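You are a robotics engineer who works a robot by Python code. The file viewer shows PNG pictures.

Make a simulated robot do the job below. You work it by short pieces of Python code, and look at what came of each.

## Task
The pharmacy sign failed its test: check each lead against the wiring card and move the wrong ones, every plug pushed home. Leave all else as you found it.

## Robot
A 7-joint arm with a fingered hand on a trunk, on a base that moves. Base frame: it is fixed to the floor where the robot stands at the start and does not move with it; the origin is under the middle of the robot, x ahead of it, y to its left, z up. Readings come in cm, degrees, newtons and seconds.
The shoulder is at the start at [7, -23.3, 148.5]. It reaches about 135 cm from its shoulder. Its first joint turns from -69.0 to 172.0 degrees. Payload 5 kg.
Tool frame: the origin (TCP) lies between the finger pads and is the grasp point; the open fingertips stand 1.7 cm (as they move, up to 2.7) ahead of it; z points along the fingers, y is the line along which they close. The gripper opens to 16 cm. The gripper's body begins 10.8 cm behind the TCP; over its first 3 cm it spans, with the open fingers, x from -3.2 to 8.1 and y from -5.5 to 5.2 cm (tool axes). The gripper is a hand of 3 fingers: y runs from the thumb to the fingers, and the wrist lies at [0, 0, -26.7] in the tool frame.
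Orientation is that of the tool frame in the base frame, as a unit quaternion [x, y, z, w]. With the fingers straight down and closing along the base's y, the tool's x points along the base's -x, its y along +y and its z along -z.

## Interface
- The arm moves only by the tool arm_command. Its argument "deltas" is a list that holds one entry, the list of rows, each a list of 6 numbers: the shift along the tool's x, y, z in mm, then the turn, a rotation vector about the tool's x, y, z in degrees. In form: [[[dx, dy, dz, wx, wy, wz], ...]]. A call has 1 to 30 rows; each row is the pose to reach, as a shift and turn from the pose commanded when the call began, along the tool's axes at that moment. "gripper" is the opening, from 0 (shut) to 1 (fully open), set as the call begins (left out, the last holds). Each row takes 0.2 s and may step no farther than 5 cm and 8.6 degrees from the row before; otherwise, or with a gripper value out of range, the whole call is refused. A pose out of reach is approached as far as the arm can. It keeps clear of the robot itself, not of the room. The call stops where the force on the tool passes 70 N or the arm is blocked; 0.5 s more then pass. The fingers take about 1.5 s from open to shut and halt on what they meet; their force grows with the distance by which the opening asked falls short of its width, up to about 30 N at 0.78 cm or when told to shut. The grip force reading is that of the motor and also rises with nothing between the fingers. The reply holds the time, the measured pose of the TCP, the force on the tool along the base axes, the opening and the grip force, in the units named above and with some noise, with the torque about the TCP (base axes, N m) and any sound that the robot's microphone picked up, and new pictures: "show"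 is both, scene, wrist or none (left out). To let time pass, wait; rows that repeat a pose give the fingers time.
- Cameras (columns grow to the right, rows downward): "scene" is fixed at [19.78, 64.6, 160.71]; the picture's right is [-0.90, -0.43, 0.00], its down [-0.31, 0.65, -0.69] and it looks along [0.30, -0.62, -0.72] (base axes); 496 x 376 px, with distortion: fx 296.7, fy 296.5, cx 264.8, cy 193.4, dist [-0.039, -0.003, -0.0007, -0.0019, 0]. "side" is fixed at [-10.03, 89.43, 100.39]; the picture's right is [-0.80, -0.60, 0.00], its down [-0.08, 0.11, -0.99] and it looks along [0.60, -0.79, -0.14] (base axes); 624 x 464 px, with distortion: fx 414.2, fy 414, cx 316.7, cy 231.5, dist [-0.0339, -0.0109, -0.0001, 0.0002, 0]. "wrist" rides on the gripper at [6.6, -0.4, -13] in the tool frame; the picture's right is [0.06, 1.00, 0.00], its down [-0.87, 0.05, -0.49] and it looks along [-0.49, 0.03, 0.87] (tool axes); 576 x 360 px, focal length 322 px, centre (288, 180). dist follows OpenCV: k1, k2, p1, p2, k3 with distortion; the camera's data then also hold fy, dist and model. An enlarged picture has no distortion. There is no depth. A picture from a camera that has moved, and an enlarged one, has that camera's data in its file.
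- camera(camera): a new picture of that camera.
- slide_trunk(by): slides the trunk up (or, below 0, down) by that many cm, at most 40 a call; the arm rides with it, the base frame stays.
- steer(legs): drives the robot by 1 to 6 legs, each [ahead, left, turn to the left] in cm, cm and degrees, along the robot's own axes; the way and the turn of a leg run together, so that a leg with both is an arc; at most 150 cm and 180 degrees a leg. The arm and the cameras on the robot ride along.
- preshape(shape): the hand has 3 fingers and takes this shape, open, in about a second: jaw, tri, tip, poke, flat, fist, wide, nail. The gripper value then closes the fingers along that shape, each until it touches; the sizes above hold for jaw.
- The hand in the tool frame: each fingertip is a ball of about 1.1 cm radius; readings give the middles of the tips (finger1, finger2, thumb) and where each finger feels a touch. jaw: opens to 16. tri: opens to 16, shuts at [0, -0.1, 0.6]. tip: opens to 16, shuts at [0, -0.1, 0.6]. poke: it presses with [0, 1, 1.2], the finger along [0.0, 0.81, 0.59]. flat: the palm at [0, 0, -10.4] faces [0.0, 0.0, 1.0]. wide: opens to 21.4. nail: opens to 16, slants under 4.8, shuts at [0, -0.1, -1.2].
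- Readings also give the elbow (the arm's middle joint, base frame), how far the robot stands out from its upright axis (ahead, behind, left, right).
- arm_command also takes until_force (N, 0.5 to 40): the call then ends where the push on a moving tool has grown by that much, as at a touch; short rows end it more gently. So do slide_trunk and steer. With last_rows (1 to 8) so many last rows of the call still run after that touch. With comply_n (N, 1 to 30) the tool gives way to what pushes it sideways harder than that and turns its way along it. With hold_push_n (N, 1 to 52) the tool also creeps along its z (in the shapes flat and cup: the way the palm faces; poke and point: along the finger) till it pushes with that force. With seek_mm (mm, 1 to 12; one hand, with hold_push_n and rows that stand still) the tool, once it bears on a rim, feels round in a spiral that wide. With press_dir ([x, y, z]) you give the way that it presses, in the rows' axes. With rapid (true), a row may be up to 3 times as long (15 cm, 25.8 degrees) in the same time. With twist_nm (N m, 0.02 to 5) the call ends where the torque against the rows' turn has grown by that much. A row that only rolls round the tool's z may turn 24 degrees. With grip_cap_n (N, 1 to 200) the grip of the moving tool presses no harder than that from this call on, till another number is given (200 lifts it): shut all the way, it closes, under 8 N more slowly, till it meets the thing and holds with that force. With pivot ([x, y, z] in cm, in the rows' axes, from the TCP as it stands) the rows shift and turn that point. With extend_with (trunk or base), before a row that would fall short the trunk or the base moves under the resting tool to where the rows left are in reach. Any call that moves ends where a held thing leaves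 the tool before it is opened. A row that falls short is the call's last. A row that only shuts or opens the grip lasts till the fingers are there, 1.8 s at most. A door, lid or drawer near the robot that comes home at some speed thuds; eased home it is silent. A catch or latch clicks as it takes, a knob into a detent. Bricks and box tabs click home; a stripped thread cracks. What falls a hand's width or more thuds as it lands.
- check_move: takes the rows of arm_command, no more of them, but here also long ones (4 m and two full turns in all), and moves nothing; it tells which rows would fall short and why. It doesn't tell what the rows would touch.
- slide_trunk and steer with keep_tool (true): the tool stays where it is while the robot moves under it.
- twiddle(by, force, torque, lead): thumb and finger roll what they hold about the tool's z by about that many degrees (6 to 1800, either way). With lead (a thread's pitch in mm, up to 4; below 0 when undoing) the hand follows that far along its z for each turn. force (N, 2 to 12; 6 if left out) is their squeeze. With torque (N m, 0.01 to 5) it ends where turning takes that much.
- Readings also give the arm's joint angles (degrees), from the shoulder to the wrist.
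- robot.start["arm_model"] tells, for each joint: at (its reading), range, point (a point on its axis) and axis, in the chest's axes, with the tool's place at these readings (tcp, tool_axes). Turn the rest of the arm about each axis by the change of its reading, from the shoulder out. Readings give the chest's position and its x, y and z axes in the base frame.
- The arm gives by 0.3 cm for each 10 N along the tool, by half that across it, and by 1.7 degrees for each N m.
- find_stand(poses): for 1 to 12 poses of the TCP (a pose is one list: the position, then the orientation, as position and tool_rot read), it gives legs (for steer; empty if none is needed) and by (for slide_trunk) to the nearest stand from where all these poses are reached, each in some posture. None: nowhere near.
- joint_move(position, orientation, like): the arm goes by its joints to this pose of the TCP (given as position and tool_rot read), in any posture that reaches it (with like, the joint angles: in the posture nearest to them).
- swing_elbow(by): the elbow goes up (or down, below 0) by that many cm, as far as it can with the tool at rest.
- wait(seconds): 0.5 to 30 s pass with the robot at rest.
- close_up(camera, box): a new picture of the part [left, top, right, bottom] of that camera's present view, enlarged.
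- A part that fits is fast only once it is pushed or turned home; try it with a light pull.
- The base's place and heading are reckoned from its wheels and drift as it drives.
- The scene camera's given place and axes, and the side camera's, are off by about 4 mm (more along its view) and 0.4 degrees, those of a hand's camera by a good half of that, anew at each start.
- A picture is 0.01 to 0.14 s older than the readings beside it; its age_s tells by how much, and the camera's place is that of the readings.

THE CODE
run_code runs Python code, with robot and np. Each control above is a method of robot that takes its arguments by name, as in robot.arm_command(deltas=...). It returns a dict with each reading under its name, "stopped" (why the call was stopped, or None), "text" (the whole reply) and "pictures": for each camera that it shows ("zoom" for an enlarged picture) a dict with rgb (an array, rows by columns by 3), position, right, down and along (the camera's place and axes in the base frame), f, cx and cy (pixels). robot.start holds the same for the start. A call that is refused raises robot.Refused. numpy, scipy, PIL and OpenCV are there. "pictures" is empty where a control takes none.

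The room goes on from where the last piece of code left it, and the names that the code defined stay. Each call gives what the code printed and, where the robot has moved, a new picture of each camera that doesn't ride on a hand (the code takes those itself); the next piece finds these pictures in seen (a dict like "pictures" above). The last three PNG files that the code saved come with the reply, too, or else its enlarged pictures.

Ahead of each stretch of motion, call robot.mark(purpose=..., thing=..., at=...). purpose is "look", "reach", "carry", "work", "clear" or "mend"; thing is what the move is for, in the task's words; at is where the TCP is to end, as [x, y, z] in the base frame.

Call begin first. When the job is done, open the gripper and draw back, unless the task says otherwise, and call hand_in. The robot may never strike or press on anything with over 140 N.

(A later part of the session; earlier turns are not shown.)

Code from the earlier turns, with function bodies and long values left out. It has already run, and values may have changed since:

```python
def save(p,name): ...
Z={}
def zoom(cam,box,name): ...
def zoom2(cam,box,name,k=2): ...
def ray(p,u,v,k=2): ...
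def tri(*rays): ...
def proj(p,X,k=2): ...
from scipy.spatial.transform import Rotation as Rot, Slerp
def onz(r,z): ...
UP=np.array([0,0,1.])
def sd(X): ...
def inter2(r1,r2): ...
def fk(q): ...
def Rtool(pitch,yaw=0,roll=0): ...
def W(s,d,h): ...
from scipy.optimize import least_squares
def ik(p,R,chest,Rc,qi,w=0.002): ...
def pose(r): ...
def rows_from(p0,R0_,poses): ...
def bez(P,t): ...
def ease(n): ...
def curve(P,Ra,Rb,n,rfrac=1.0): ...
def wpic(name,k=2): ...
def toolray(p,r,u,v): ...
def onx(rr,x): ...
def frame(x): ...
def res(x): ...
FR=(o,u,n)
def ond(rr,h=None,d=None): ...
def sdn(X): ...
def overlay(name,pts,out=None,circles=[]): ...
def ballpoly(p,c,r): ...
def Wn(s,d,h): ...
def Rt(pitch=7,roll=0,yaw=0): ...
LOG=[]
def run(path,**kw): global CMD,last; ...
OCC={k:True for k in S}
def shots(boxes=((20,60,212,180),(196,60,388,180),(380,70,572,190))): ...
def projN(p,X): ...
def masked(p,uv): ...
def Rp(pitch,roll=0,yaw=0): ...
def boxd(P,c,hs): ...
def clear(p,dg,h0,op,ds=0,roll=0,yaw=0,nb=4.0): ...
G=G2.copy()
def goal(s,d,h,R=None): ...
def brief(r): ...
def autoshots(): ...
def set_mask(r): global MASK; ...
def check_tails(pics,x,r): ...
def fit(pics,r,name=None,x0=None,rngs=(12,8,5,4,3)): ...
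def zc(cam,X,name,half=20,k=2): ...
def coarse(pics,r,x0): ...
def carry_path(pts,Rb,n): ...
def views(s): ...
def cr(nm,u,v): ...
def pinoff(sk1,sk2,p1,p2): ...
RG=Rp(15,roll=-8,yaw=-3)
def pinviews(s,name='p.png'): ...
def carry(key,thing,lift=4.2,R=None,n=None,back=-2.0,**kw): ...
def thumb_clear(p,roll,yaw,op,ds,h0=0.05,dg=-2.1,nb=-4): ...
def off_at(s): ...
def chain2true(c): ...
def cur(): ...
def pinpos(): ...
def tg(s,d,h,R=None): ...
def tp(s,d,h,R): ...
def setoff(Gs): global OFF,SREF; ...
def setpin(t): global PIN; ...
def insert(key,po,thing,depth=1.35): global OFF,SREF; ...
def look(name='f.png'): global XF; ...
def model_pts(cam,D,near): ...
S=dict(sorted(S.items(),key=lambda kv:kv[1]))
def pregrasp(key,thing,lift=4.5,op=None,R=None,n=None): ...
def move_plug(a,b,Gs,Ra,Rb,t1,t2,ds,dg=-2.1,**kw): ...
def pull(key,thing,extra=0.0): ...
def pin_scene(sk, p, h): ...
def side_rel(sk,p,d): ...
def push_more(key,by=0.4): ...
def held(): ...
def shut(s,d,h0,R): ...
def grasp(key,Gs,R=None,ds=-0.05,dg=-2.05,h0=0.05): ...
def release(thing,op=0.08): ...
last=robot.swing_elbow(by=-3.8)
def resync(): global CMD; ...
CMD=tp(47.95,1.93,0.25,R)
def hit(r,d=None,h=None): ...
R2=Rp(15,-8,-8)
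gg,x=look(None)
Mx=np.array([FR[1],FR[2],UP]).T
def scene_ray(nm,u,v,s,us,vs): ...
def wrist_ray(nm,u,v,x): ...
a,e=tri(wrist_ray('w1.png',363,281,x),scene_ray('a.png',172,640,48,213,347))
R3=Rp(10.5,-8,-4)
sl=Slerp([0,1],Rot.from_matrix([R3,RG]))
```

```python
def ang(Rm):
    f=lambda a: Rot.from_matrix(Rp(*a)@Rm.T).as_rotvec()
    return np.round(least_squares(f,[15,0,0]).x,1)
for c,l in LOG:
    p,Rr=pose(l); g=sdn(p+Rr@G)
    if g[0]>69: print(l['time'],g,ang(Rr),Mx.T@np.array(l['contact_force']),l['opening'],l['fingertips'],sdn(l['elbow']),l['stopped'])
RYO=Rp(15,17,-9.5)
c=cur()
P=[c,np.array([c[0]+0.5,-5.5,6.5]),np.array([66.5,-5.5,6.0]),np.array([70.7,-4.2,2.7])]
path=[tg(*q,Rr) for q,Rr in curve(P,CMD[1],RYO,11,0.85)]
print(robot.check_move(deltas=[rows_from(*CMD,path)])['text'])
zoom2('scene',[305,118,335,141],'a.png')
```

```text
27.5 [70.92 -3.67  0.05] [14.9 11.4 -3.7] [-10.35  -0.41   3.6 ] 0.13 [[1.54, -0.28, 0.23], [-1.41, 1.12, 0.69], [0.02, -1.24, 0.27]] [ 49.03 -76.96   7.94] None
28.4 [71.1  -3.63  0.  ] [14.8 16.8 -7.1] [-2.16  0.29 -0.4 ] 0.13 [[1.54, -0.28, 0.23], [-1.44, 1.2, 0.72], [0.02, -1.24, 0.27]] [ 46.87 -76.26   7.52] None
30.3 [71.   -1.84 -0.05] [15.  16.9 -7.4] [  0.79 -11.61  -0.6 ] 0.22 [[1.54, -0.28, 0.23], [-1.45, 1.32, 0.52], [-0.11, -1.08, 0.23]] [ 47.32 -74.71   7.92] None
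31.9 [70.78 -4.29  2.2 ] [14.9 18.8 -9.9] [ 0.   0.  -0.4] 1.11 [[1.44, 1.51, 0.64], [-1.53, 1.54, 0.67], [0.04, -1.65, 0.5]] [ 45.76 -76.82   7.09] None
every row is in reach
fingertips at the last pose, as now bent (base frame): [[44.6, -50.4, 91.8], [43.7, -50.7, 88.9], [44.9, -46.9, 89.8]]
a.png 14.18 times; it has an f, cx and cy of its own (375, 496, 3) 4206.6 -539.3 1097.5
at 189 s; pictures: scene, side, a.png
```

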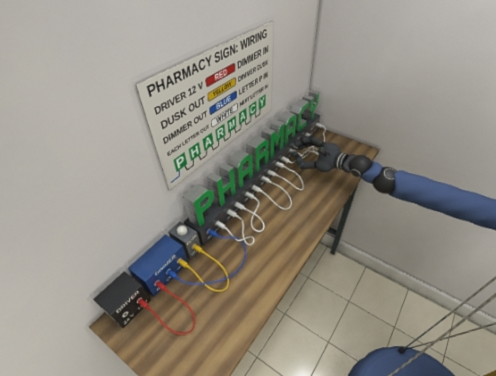

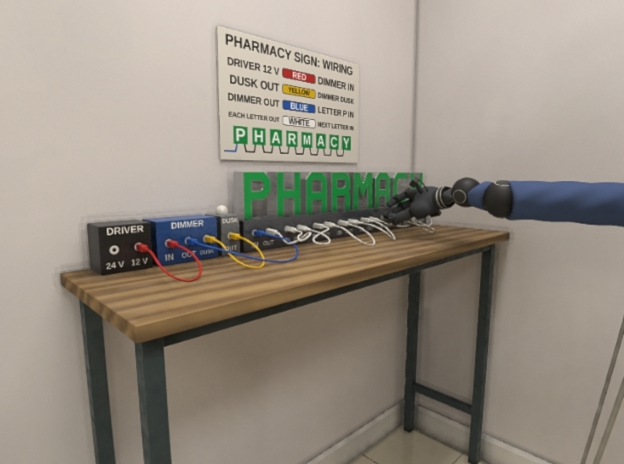

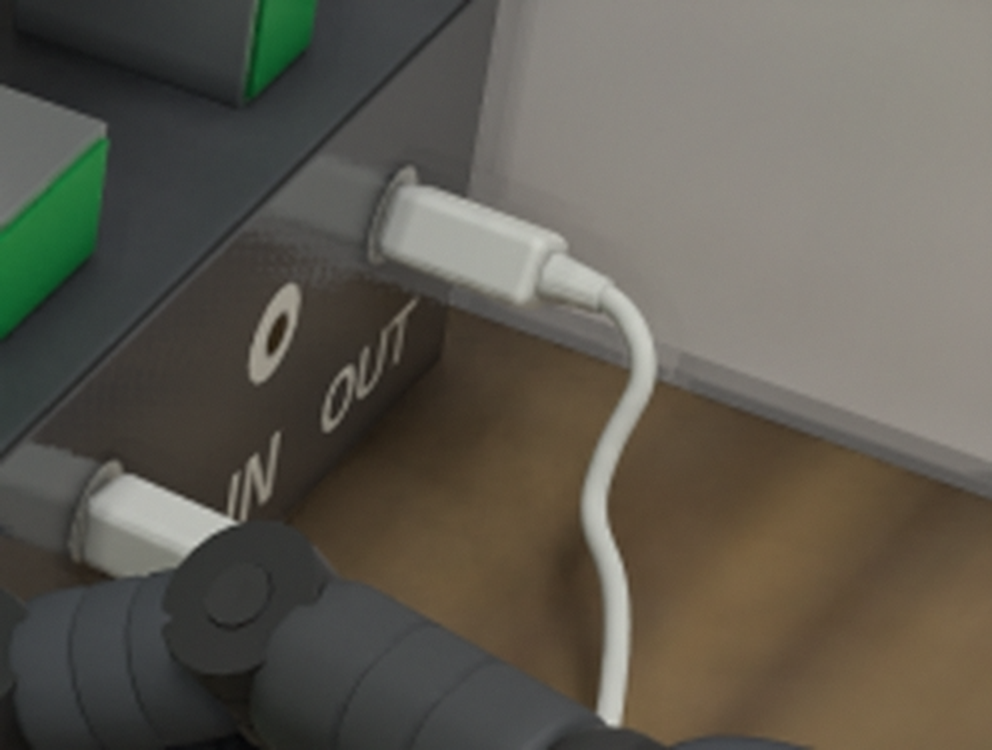

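```python
RYO=Rp(15,17,-11)
c=cur()
P=[c,np.array([c[0]+0.5,-5.5,6.5]),np.array([66.5,-5.5,6.0]),np.array([70.75,-4.2,2.7])]
path=[tg(*q,Rr) for q,Rr in curve(P,CMD[1],RYO,12,0.85)]
print('chain end',sdn(path[-1][0]+path[-1][1]@G))
robot.mark(purpose='reach',thing='white plug parked in Y OUT',at=[float(v) for v in tg(71.15,-2.1,0.05,RYO)[0]])
run(path)
print(last['joint angles'],sdn(last['elbow'])); wpic('w1.png'); Gs,x=look(None)
zoom2('scene',[295,112,355,157],'a.png')
```

```text
chain end [71.07 -3.8   2.68]
t 191.5 G [71.06 -3.89  2.43] rot [ 3.43 24.75 -7.99] F [-0.57  0.42  1.2 ] M [-0.04 -0.02 -0.01] open 1.28 grip 0.0 stop None
    fingertips: [[1.5, 1.67, 0.59], [-1.55, 1.68, 0.65], [0.03, -1.85, 0.47]]
[-5.6, 24.7, 13.3, 94.5, -9.1, -16.4, 106.3] [ 57.19 -80.97  11.13]
fit: shift [ 0.24  0.2  -0.03] rot [-0.04 -0.05 -0.1 ] n 103 med 0.7 => G true [70.82 -4.09  2.46]
a.png 8.17 times; it has an f, cx and cy of its own (375, 496, 3) 2423.3 -247.0 671.8
at 191 s; pictures: scene, side, w1.png, a.png
```

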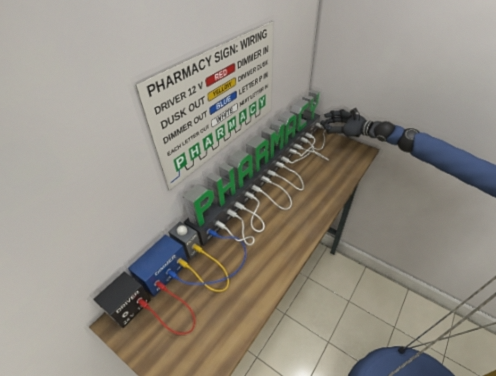

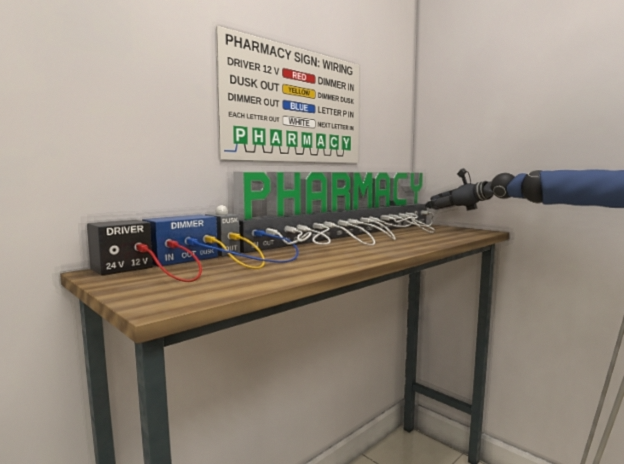

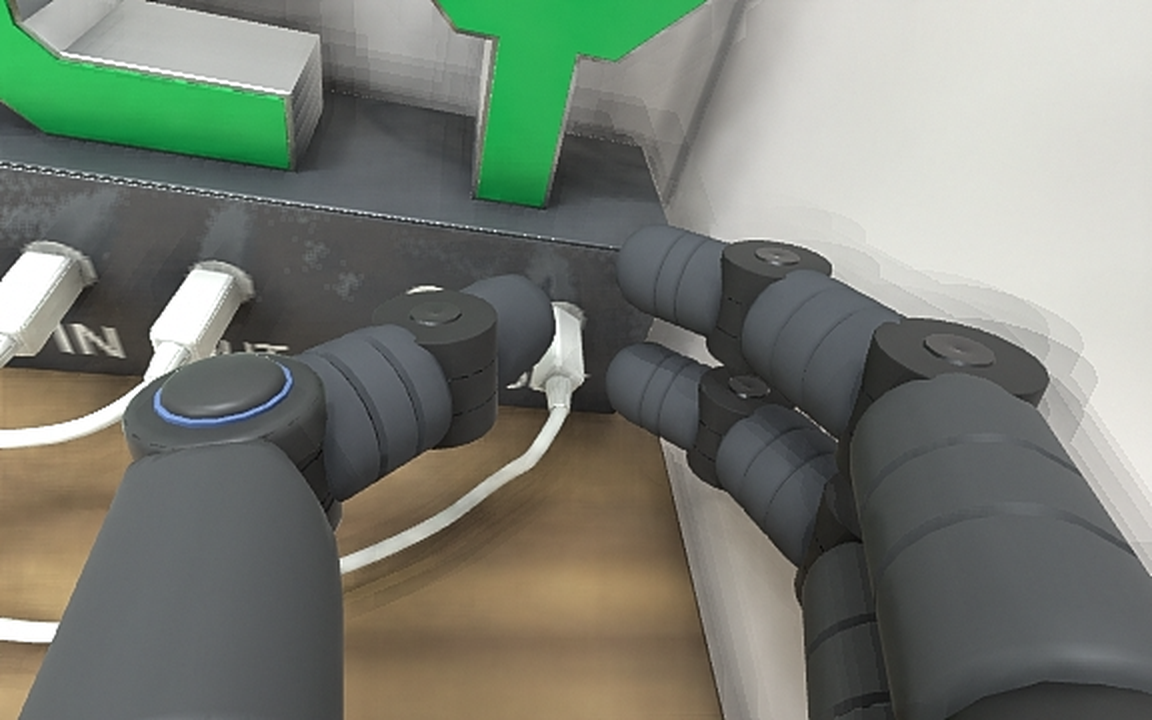

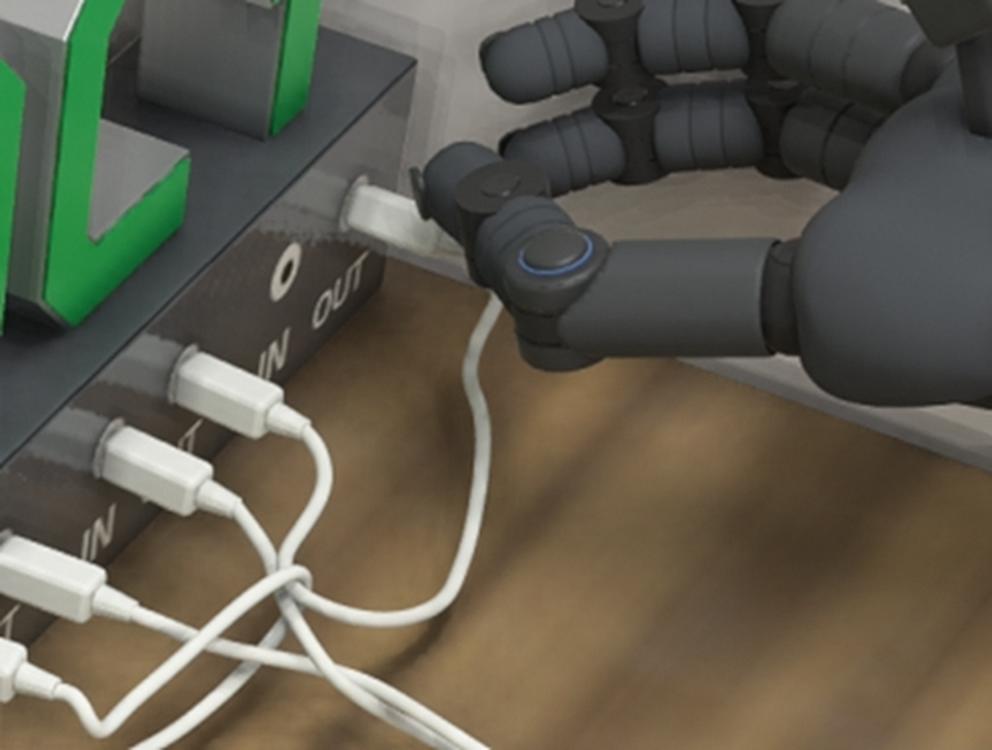

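```python
RYO=Rp(15,17,-12)
ok,extra=grasp('Yout',Gs,R=RYO,ds=-0.1,dg=-2.1,h0=0.0); print(ok,extra)
wpic('w2.png'); zoom2('scene',[295,112,355,157],'a.png')
```

```text
OFF [-0.25 -0.29 -0.22]
t 193.2 G [71.37 -1.86  0.28] rot [ 3.54 24.61 -9.25] F [-4.31 -0.23  1.2 ] M [-0.03 -0.08 -0.27] open 1.19 grip 0.1 stop None
    fingertips: [[1.5, 1.67, 0.59], [-1.52, 1.64, 0.64], [0.03, -1.85, 0.47]] | touch: [-, [-1.62, 6.37, -4.82], -]
fit: shift [ 0.3   0.1  -0.21] rot [ 0.06 -0.   -0.06] n 69 med 0.55 => G true [71.07 -1.96  0.49]
off
False 0
a.png 8.17 times; it has an f, cx and cy of its own (375, 496, 3) 2423.3 -247.0 671.8
at 193 s; pictures: scene, side, w1.png, w2.png, a.png
```

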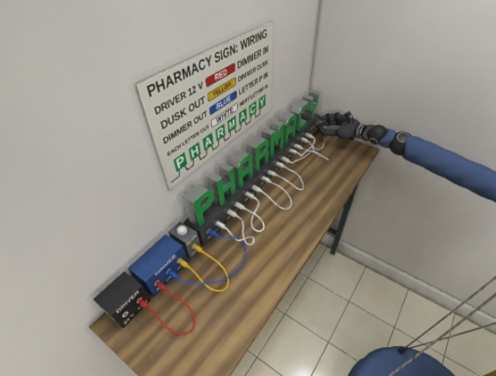

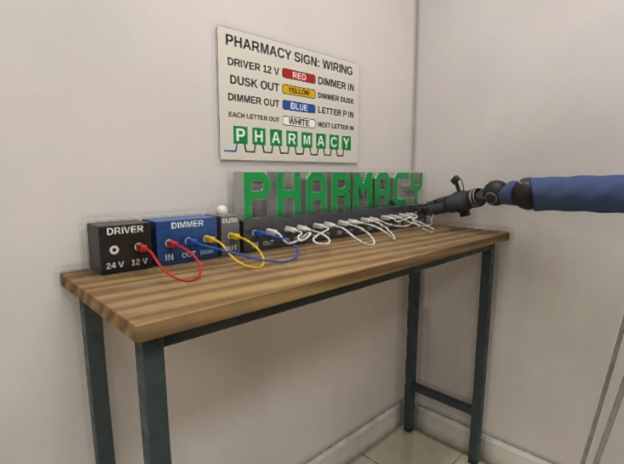

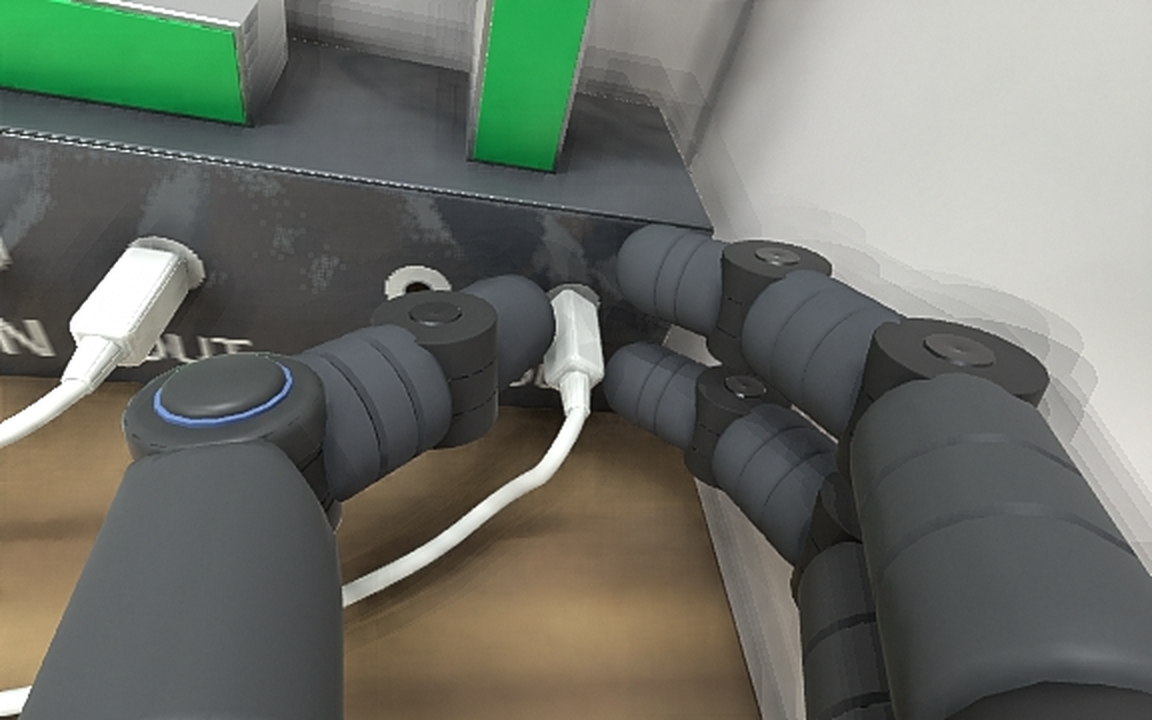

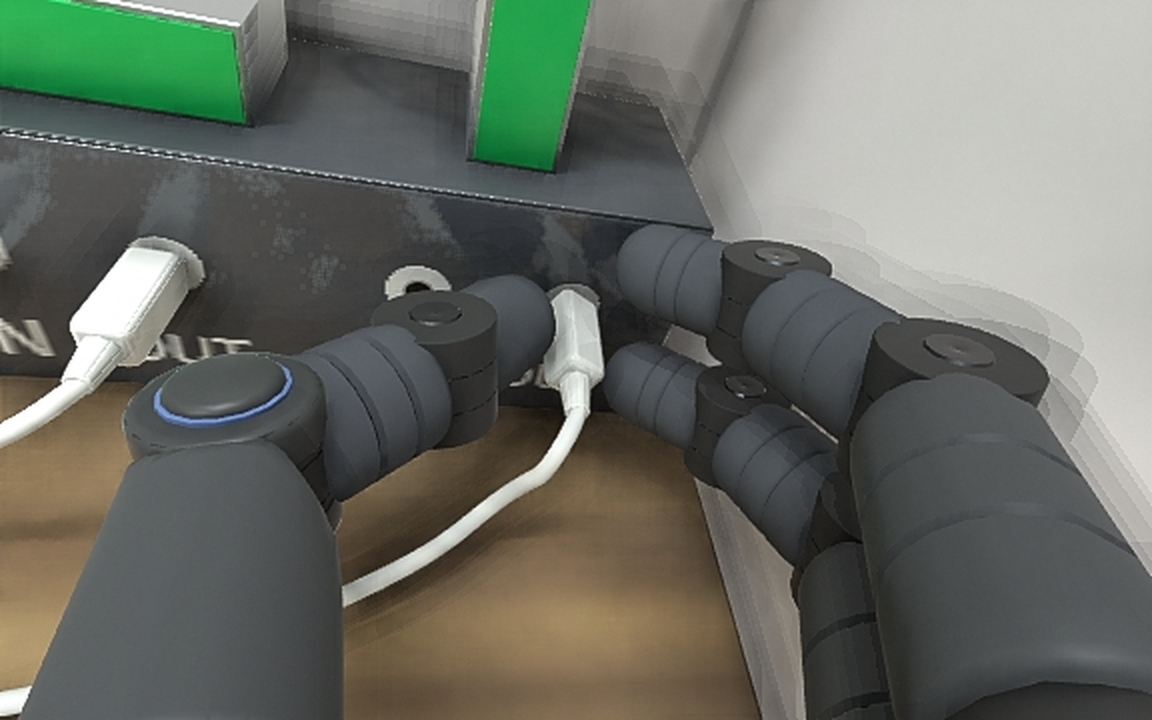

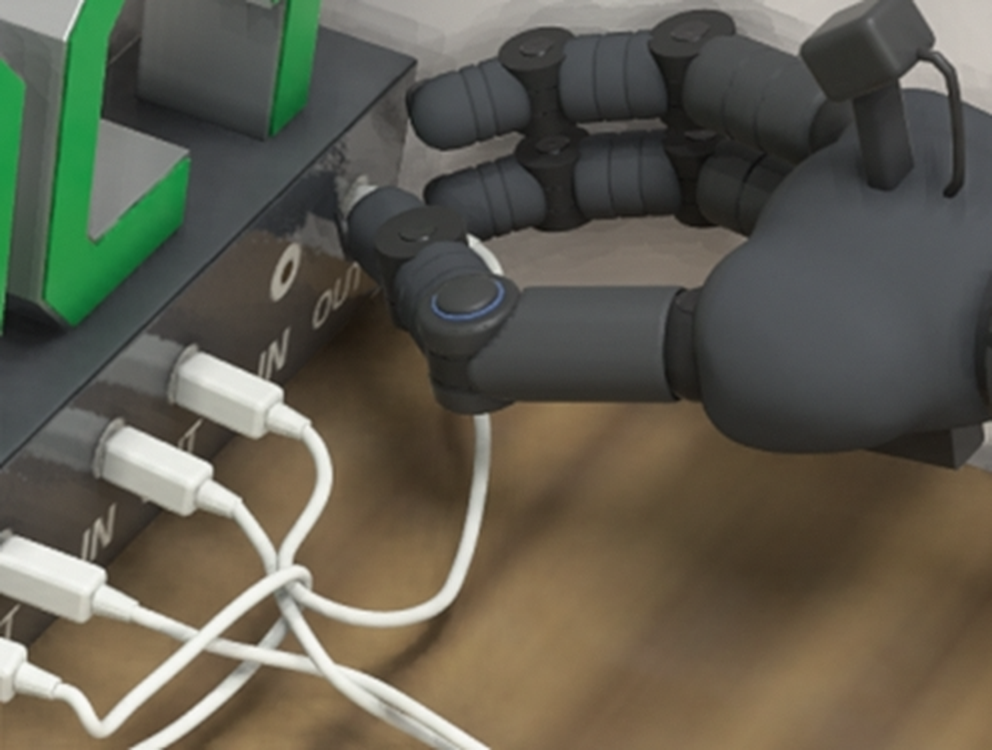

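```python
setoff(np.array([71.12,-2.0,0.42]))
run([tg(71.02,-2.1,0.15,RYO),tg(71.0,-2.15,0.0,RYO)])
ok,extra=shut(71.0,-2.15,0.0,RYO); print(ok,extra)
wpic('w2.png'); zoom2('scene',[295,112,355,157],'a.png')
```

```text
OFF [-0.23 -0.09  0.2 ]
t 193.9 G [71.19 -1.98 -0.27] rot [ 3.34 24.62 -9.14] F [-2.8  0.5  0.9] M [-0.03 -0.1  -0.13] open 1.29 grip 0.0 stop None
    fingertips: [[1.5, 1.67, 0.59], [-1.41, 1.71, 0.6], [0.03, -1.85, 0.47]] | touch: [-, [-1.71, 6.43, -4.77], -]
t 195.9 G [71.07 -2.02 -0.18] rot [ 3.55 24.87 -8.75] F [-2.05  1.04  0.2 ] M [-0.03  0.04  0.05] open 0.07 grip 29.7 stop None
    fingertips: [[1.47, -0.2, 0.16], [-1.49, 1.38, 0.71], [0.07, -1.06, 0.43]] | touch: [-, [-1.1, 0.77, 0.51], [-0.22, -0.41, 0.65]]
True 0
a.png 8.17 times; it has an f, cx and cy of its own (375, 496, 3) 2423.3 -247.0 671.8
at 196 s; pictures: scene, side, w2.png, a.png
```

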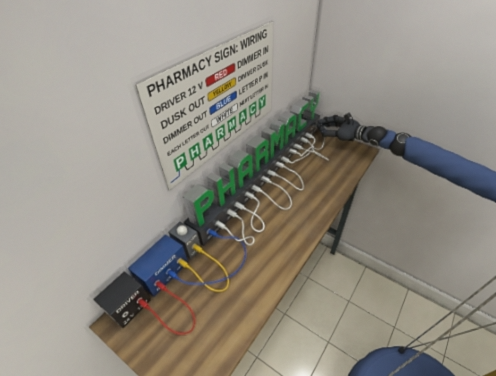

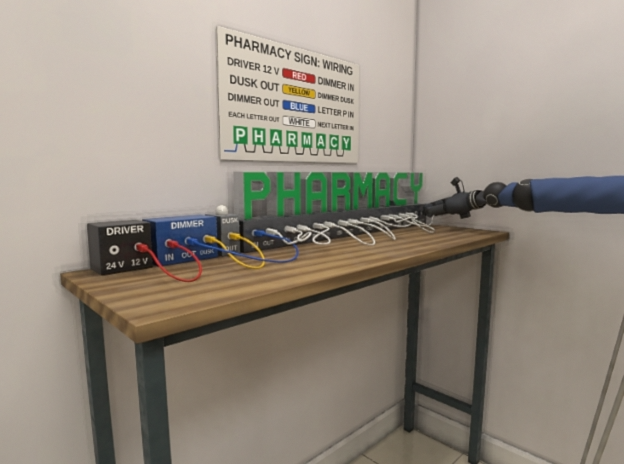

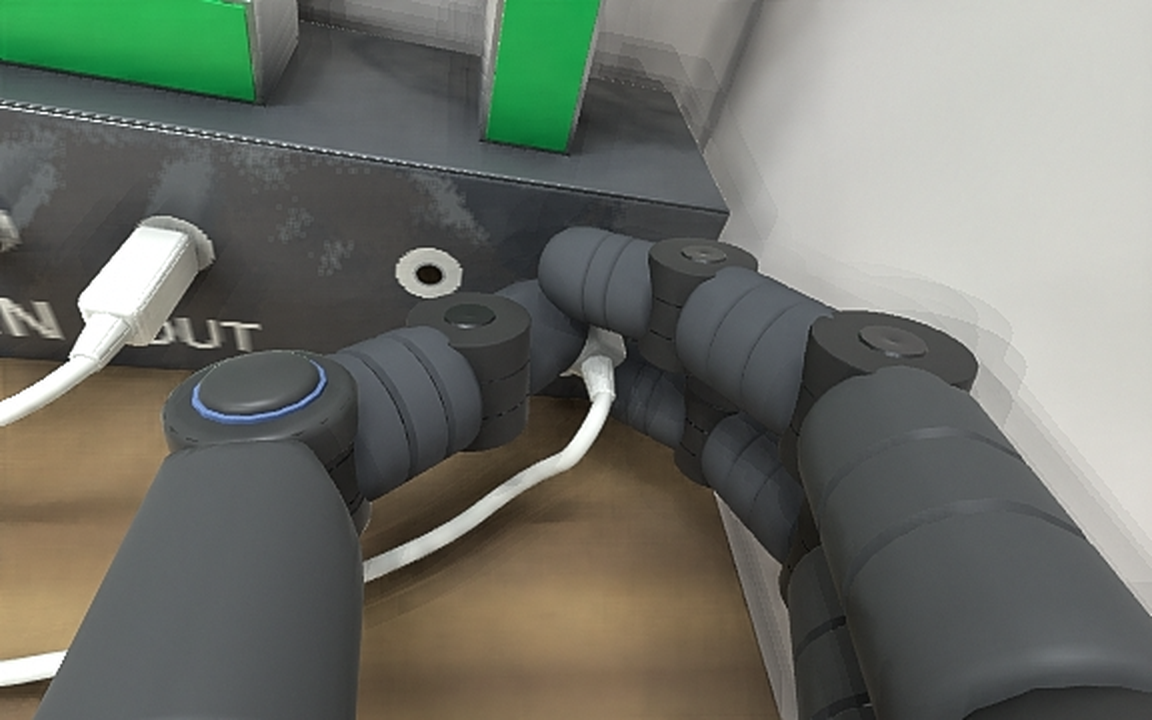

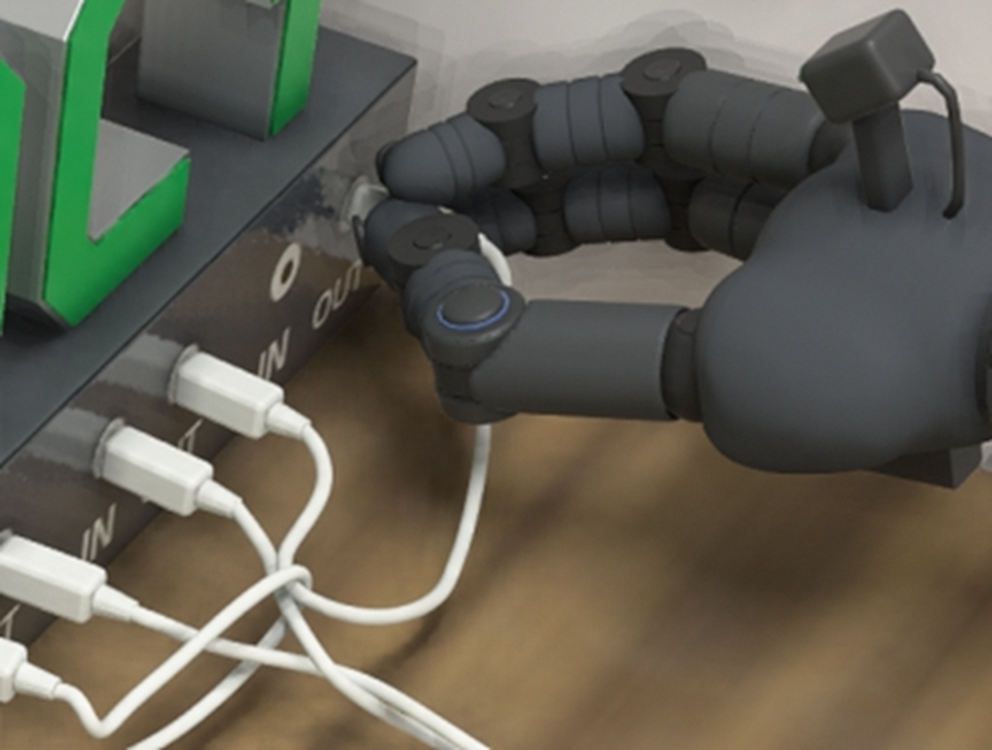

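```python
pull('Yout','white plug parked in Y OUT',extra)
print(held()); pinviews(71.2); wpic('w1.png'); zoom2('scene',[295,112,355,157],'a.png')
```

```text
t 197.8 G [71.15 -4.33 -0.28] rot [ 3.57 24.81 -9.09] F [-0.47  0.44 -0.2 ] M [ 0.    0.04 -0.04] open 0.06 grip 13.8 stop None
    fingertips: [[1.54, 0.14, 0.15], [-1.55, 1.27, 0.83], [0.0, -1.15, 0.53]] | touch: [-, [-1.03, 0.63, 0.5], [-0.36, -0.41, 0.62]] | heard: pop
True
a.png 8.17 times; it has an f, cx and cy of its own (375, 496, 3) 2423.3 -247.0 671.8
at 198 s; pictures: scene, side, p.png, w1.png, a.png
```

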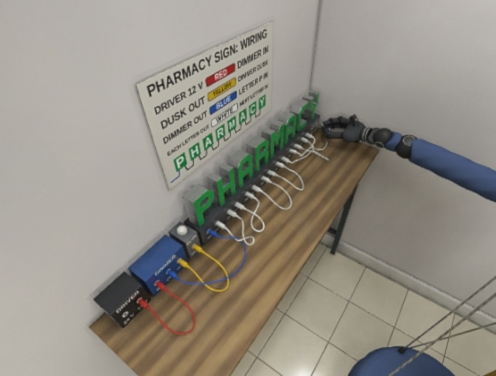

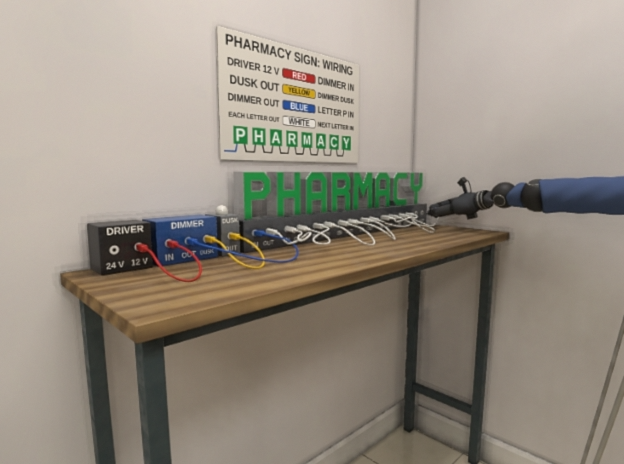

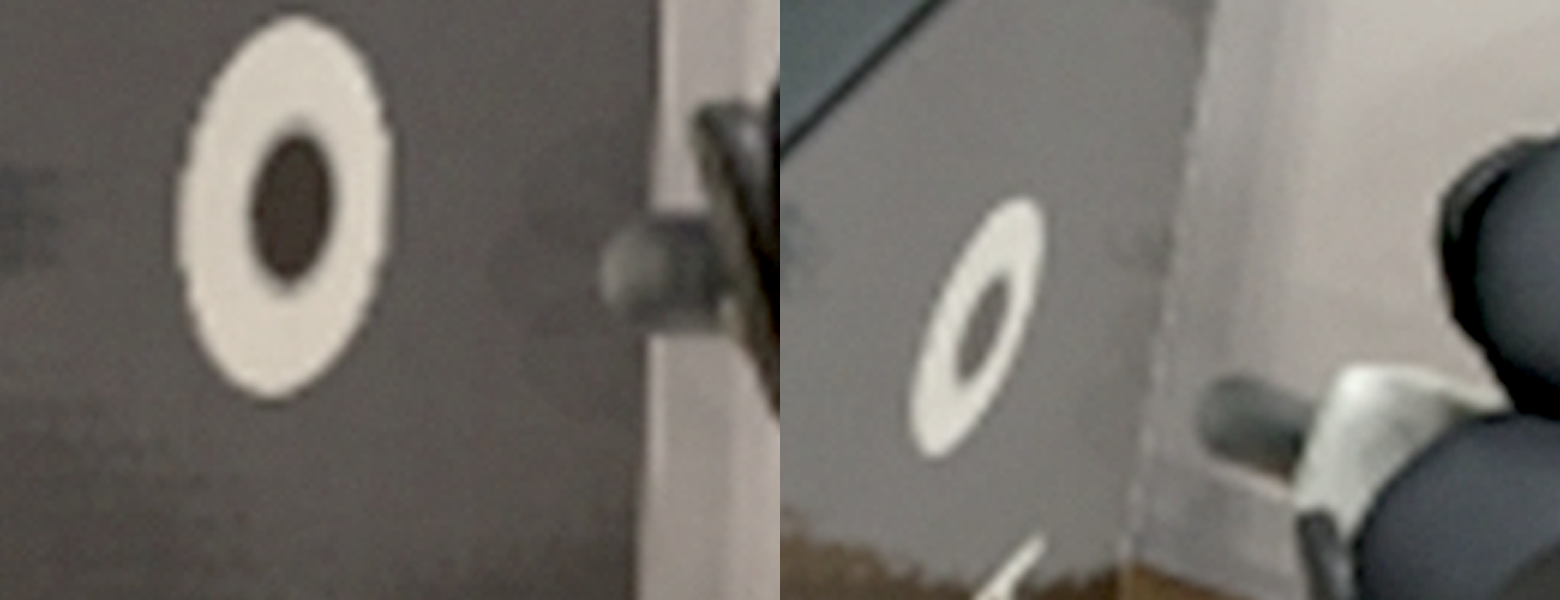

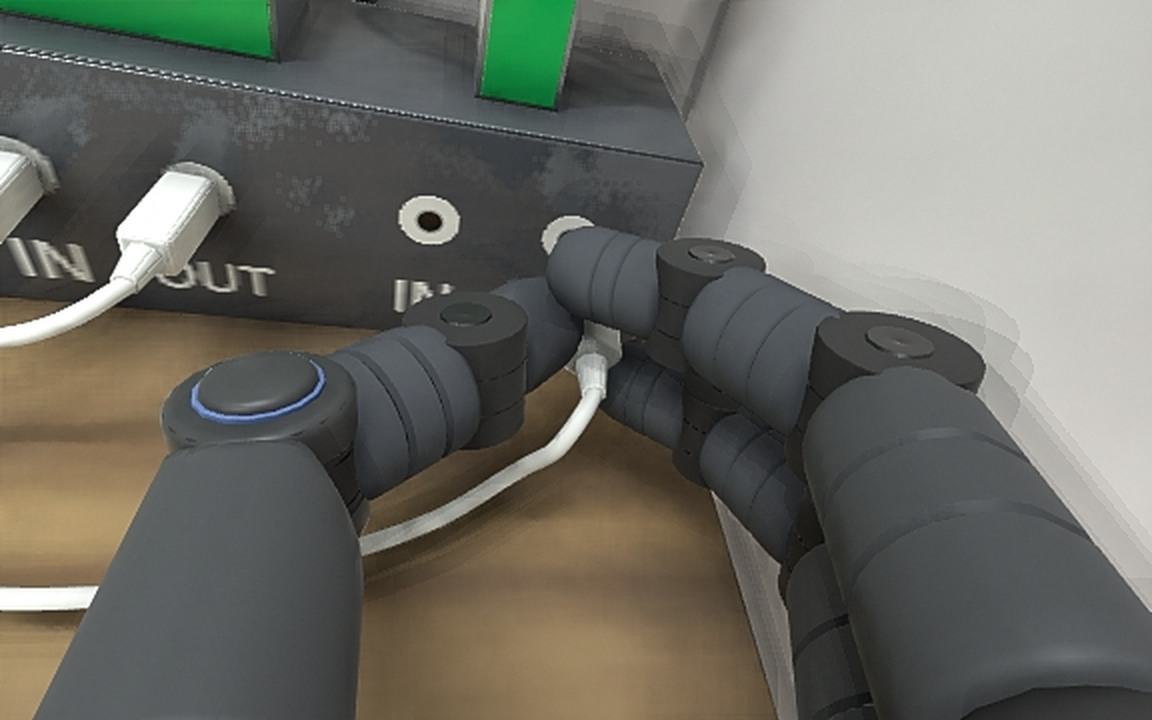

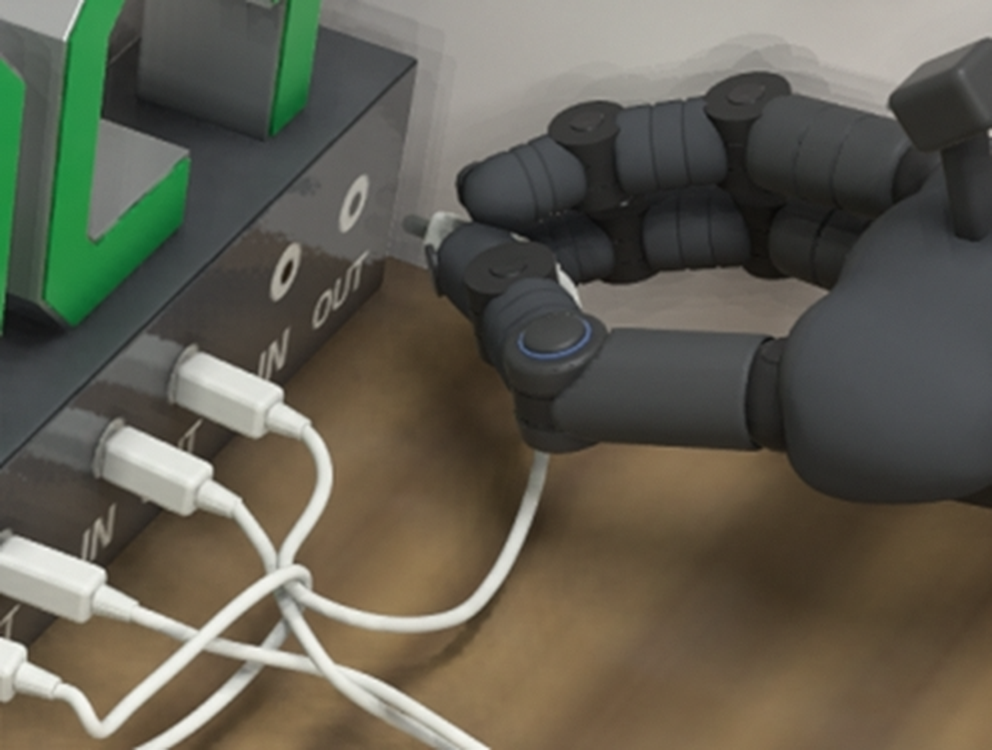

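```python
po=pinoff((292,207),(985,326),(612,270),(1208,405))
pin=np.array([S['Yout'],0,0])+po+[0,-0.1,0]
gg,x=look(None)
def axis_from(pin,r,L):
    o,v=r; o=sdn(o); v=Mx.T@v; b=(o-pin)@v; c=(o-pin)@(o-pin)-L*L; t=-b-np.sqrt(b*b-c); T=o+t*v; a=T-pin
    return T,np.degrees(np.arctan2(a[0],-a[1])),np.degrees(np.arctan2(a[2],-a[1]))
zoom2('wrist',[230,110,390,250],'b.png')
print(axis_from(pin,wrist_ray('w1.png',596,395,x),4.55))
p,Rr=pose(last)
for t in last['fingertips']: print(sdn(p+Rr@np.array(t))-x[:3])
zoom2('side',[412,198,452,228],'c.png')
```

```text
sock [71.3   0.   -0.03] [0.33, 0.33] pin-sock [ 0.26 -1.38 -0.19] [0.32, 0.32] chain [71.6  -1.24  0.13]
fit: shift [ 0.19 -0.16  0.04] rot [-0.05 -0.1   0.11] n 112 med 0.5 => G true [70.96 -4.17 -0.32]
b.png 2.57 times; it has an f, cx and cy of its own (360, 576, 3) 828.3 231.4 180.0
(array([70.98, -5.99,  0.16]), np.float64(-6.053047266329622), np.float64(4.444383150979588))
[70.75 -3.93  2.01]
[72.36 -4.28 -0.92]
[69.75 -3.83  0.23]
c.png 14.90 times; it has an f, cx and cy of its own (458, 624, 3) 6171.9 -1411.1 506.1
at 198 s; pictures: b.png, c.png
```

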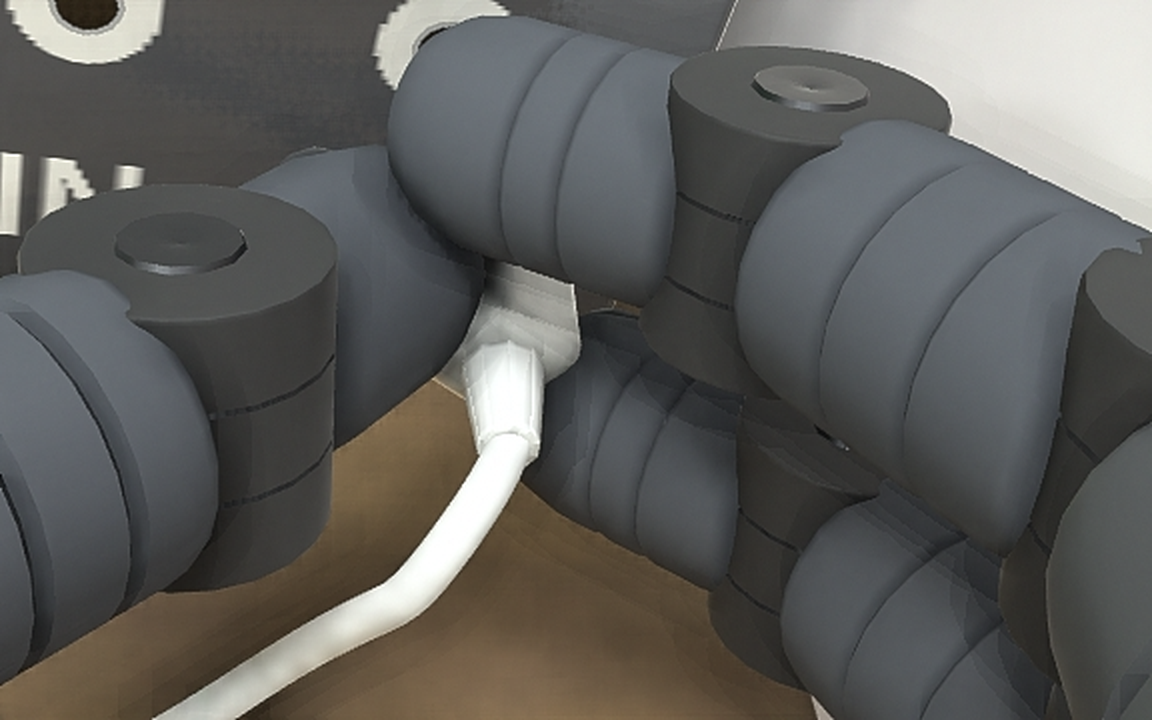

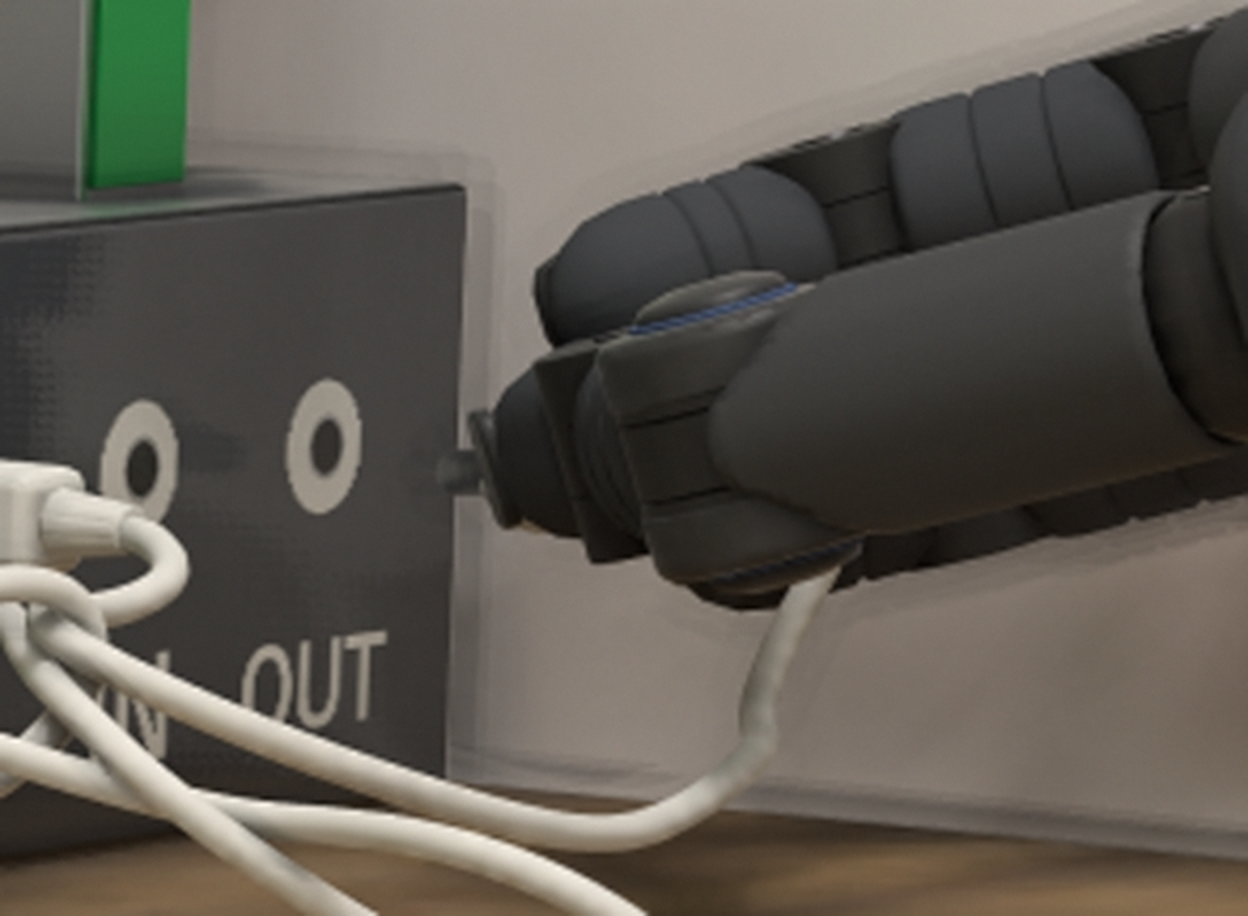

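```python
setoff(np.array([70.96,-4.25,-0.25]))
setpin(np.array([S['Yout'],0,0])+po)
RY=Rp(14,17,-5)
path=carry_path([(70.3,-1.6,0.1),(68.2,-1.6,0.2),(67.2,-1.3,0.05),(67.2,-0.85,0)],RY,6)
robot.mark(purpose='carry',thing='white lead from C OUT, to Y IN',at=[float(v) for v in tp(67.2,0.8,0,RY)[0]])
run(path); print(sdn(last['elbow']))
gg,x=look(None)
pinviews(67.2); wpic('w1.png'); zoom2('scene',[295,112,355,157],'a.png')
```

```text
OFF [-0.27  0.01 -0.05]
PIN [0.03 0.15 3.35]
t 199.6 G [67.35 -3.8   0.02] rot [ 2.95 25.08 -2.08] F [0.35 0.35 0.5 ] M [-0.03  0.01  0.01] open 0.06 grip 13.4 stop None
    fingertips: [[1.54, 0.14, 0.15], [-1.55, 1.27, 0.83], [0.0, -1.15, 0.53]] | touch: [-, [-1.05, 0.7, 0.45], [-0.45, -0.44, 0.63]]
[ 57.   -81.24  10.82]
fit: shift [ 0.1   0.37 -0.29] rot [-0.05 -0.   -0.01] n 86 med 0.59 => G true [67.25 -4.17  0.3 ]
a.png 8.17 times; it has an f, cx and cy of its own (375, 496, 3) 2423.3 -247.0 671.8
at 200 s; pictures: scene, side, p.png, w1.png, a.png
```

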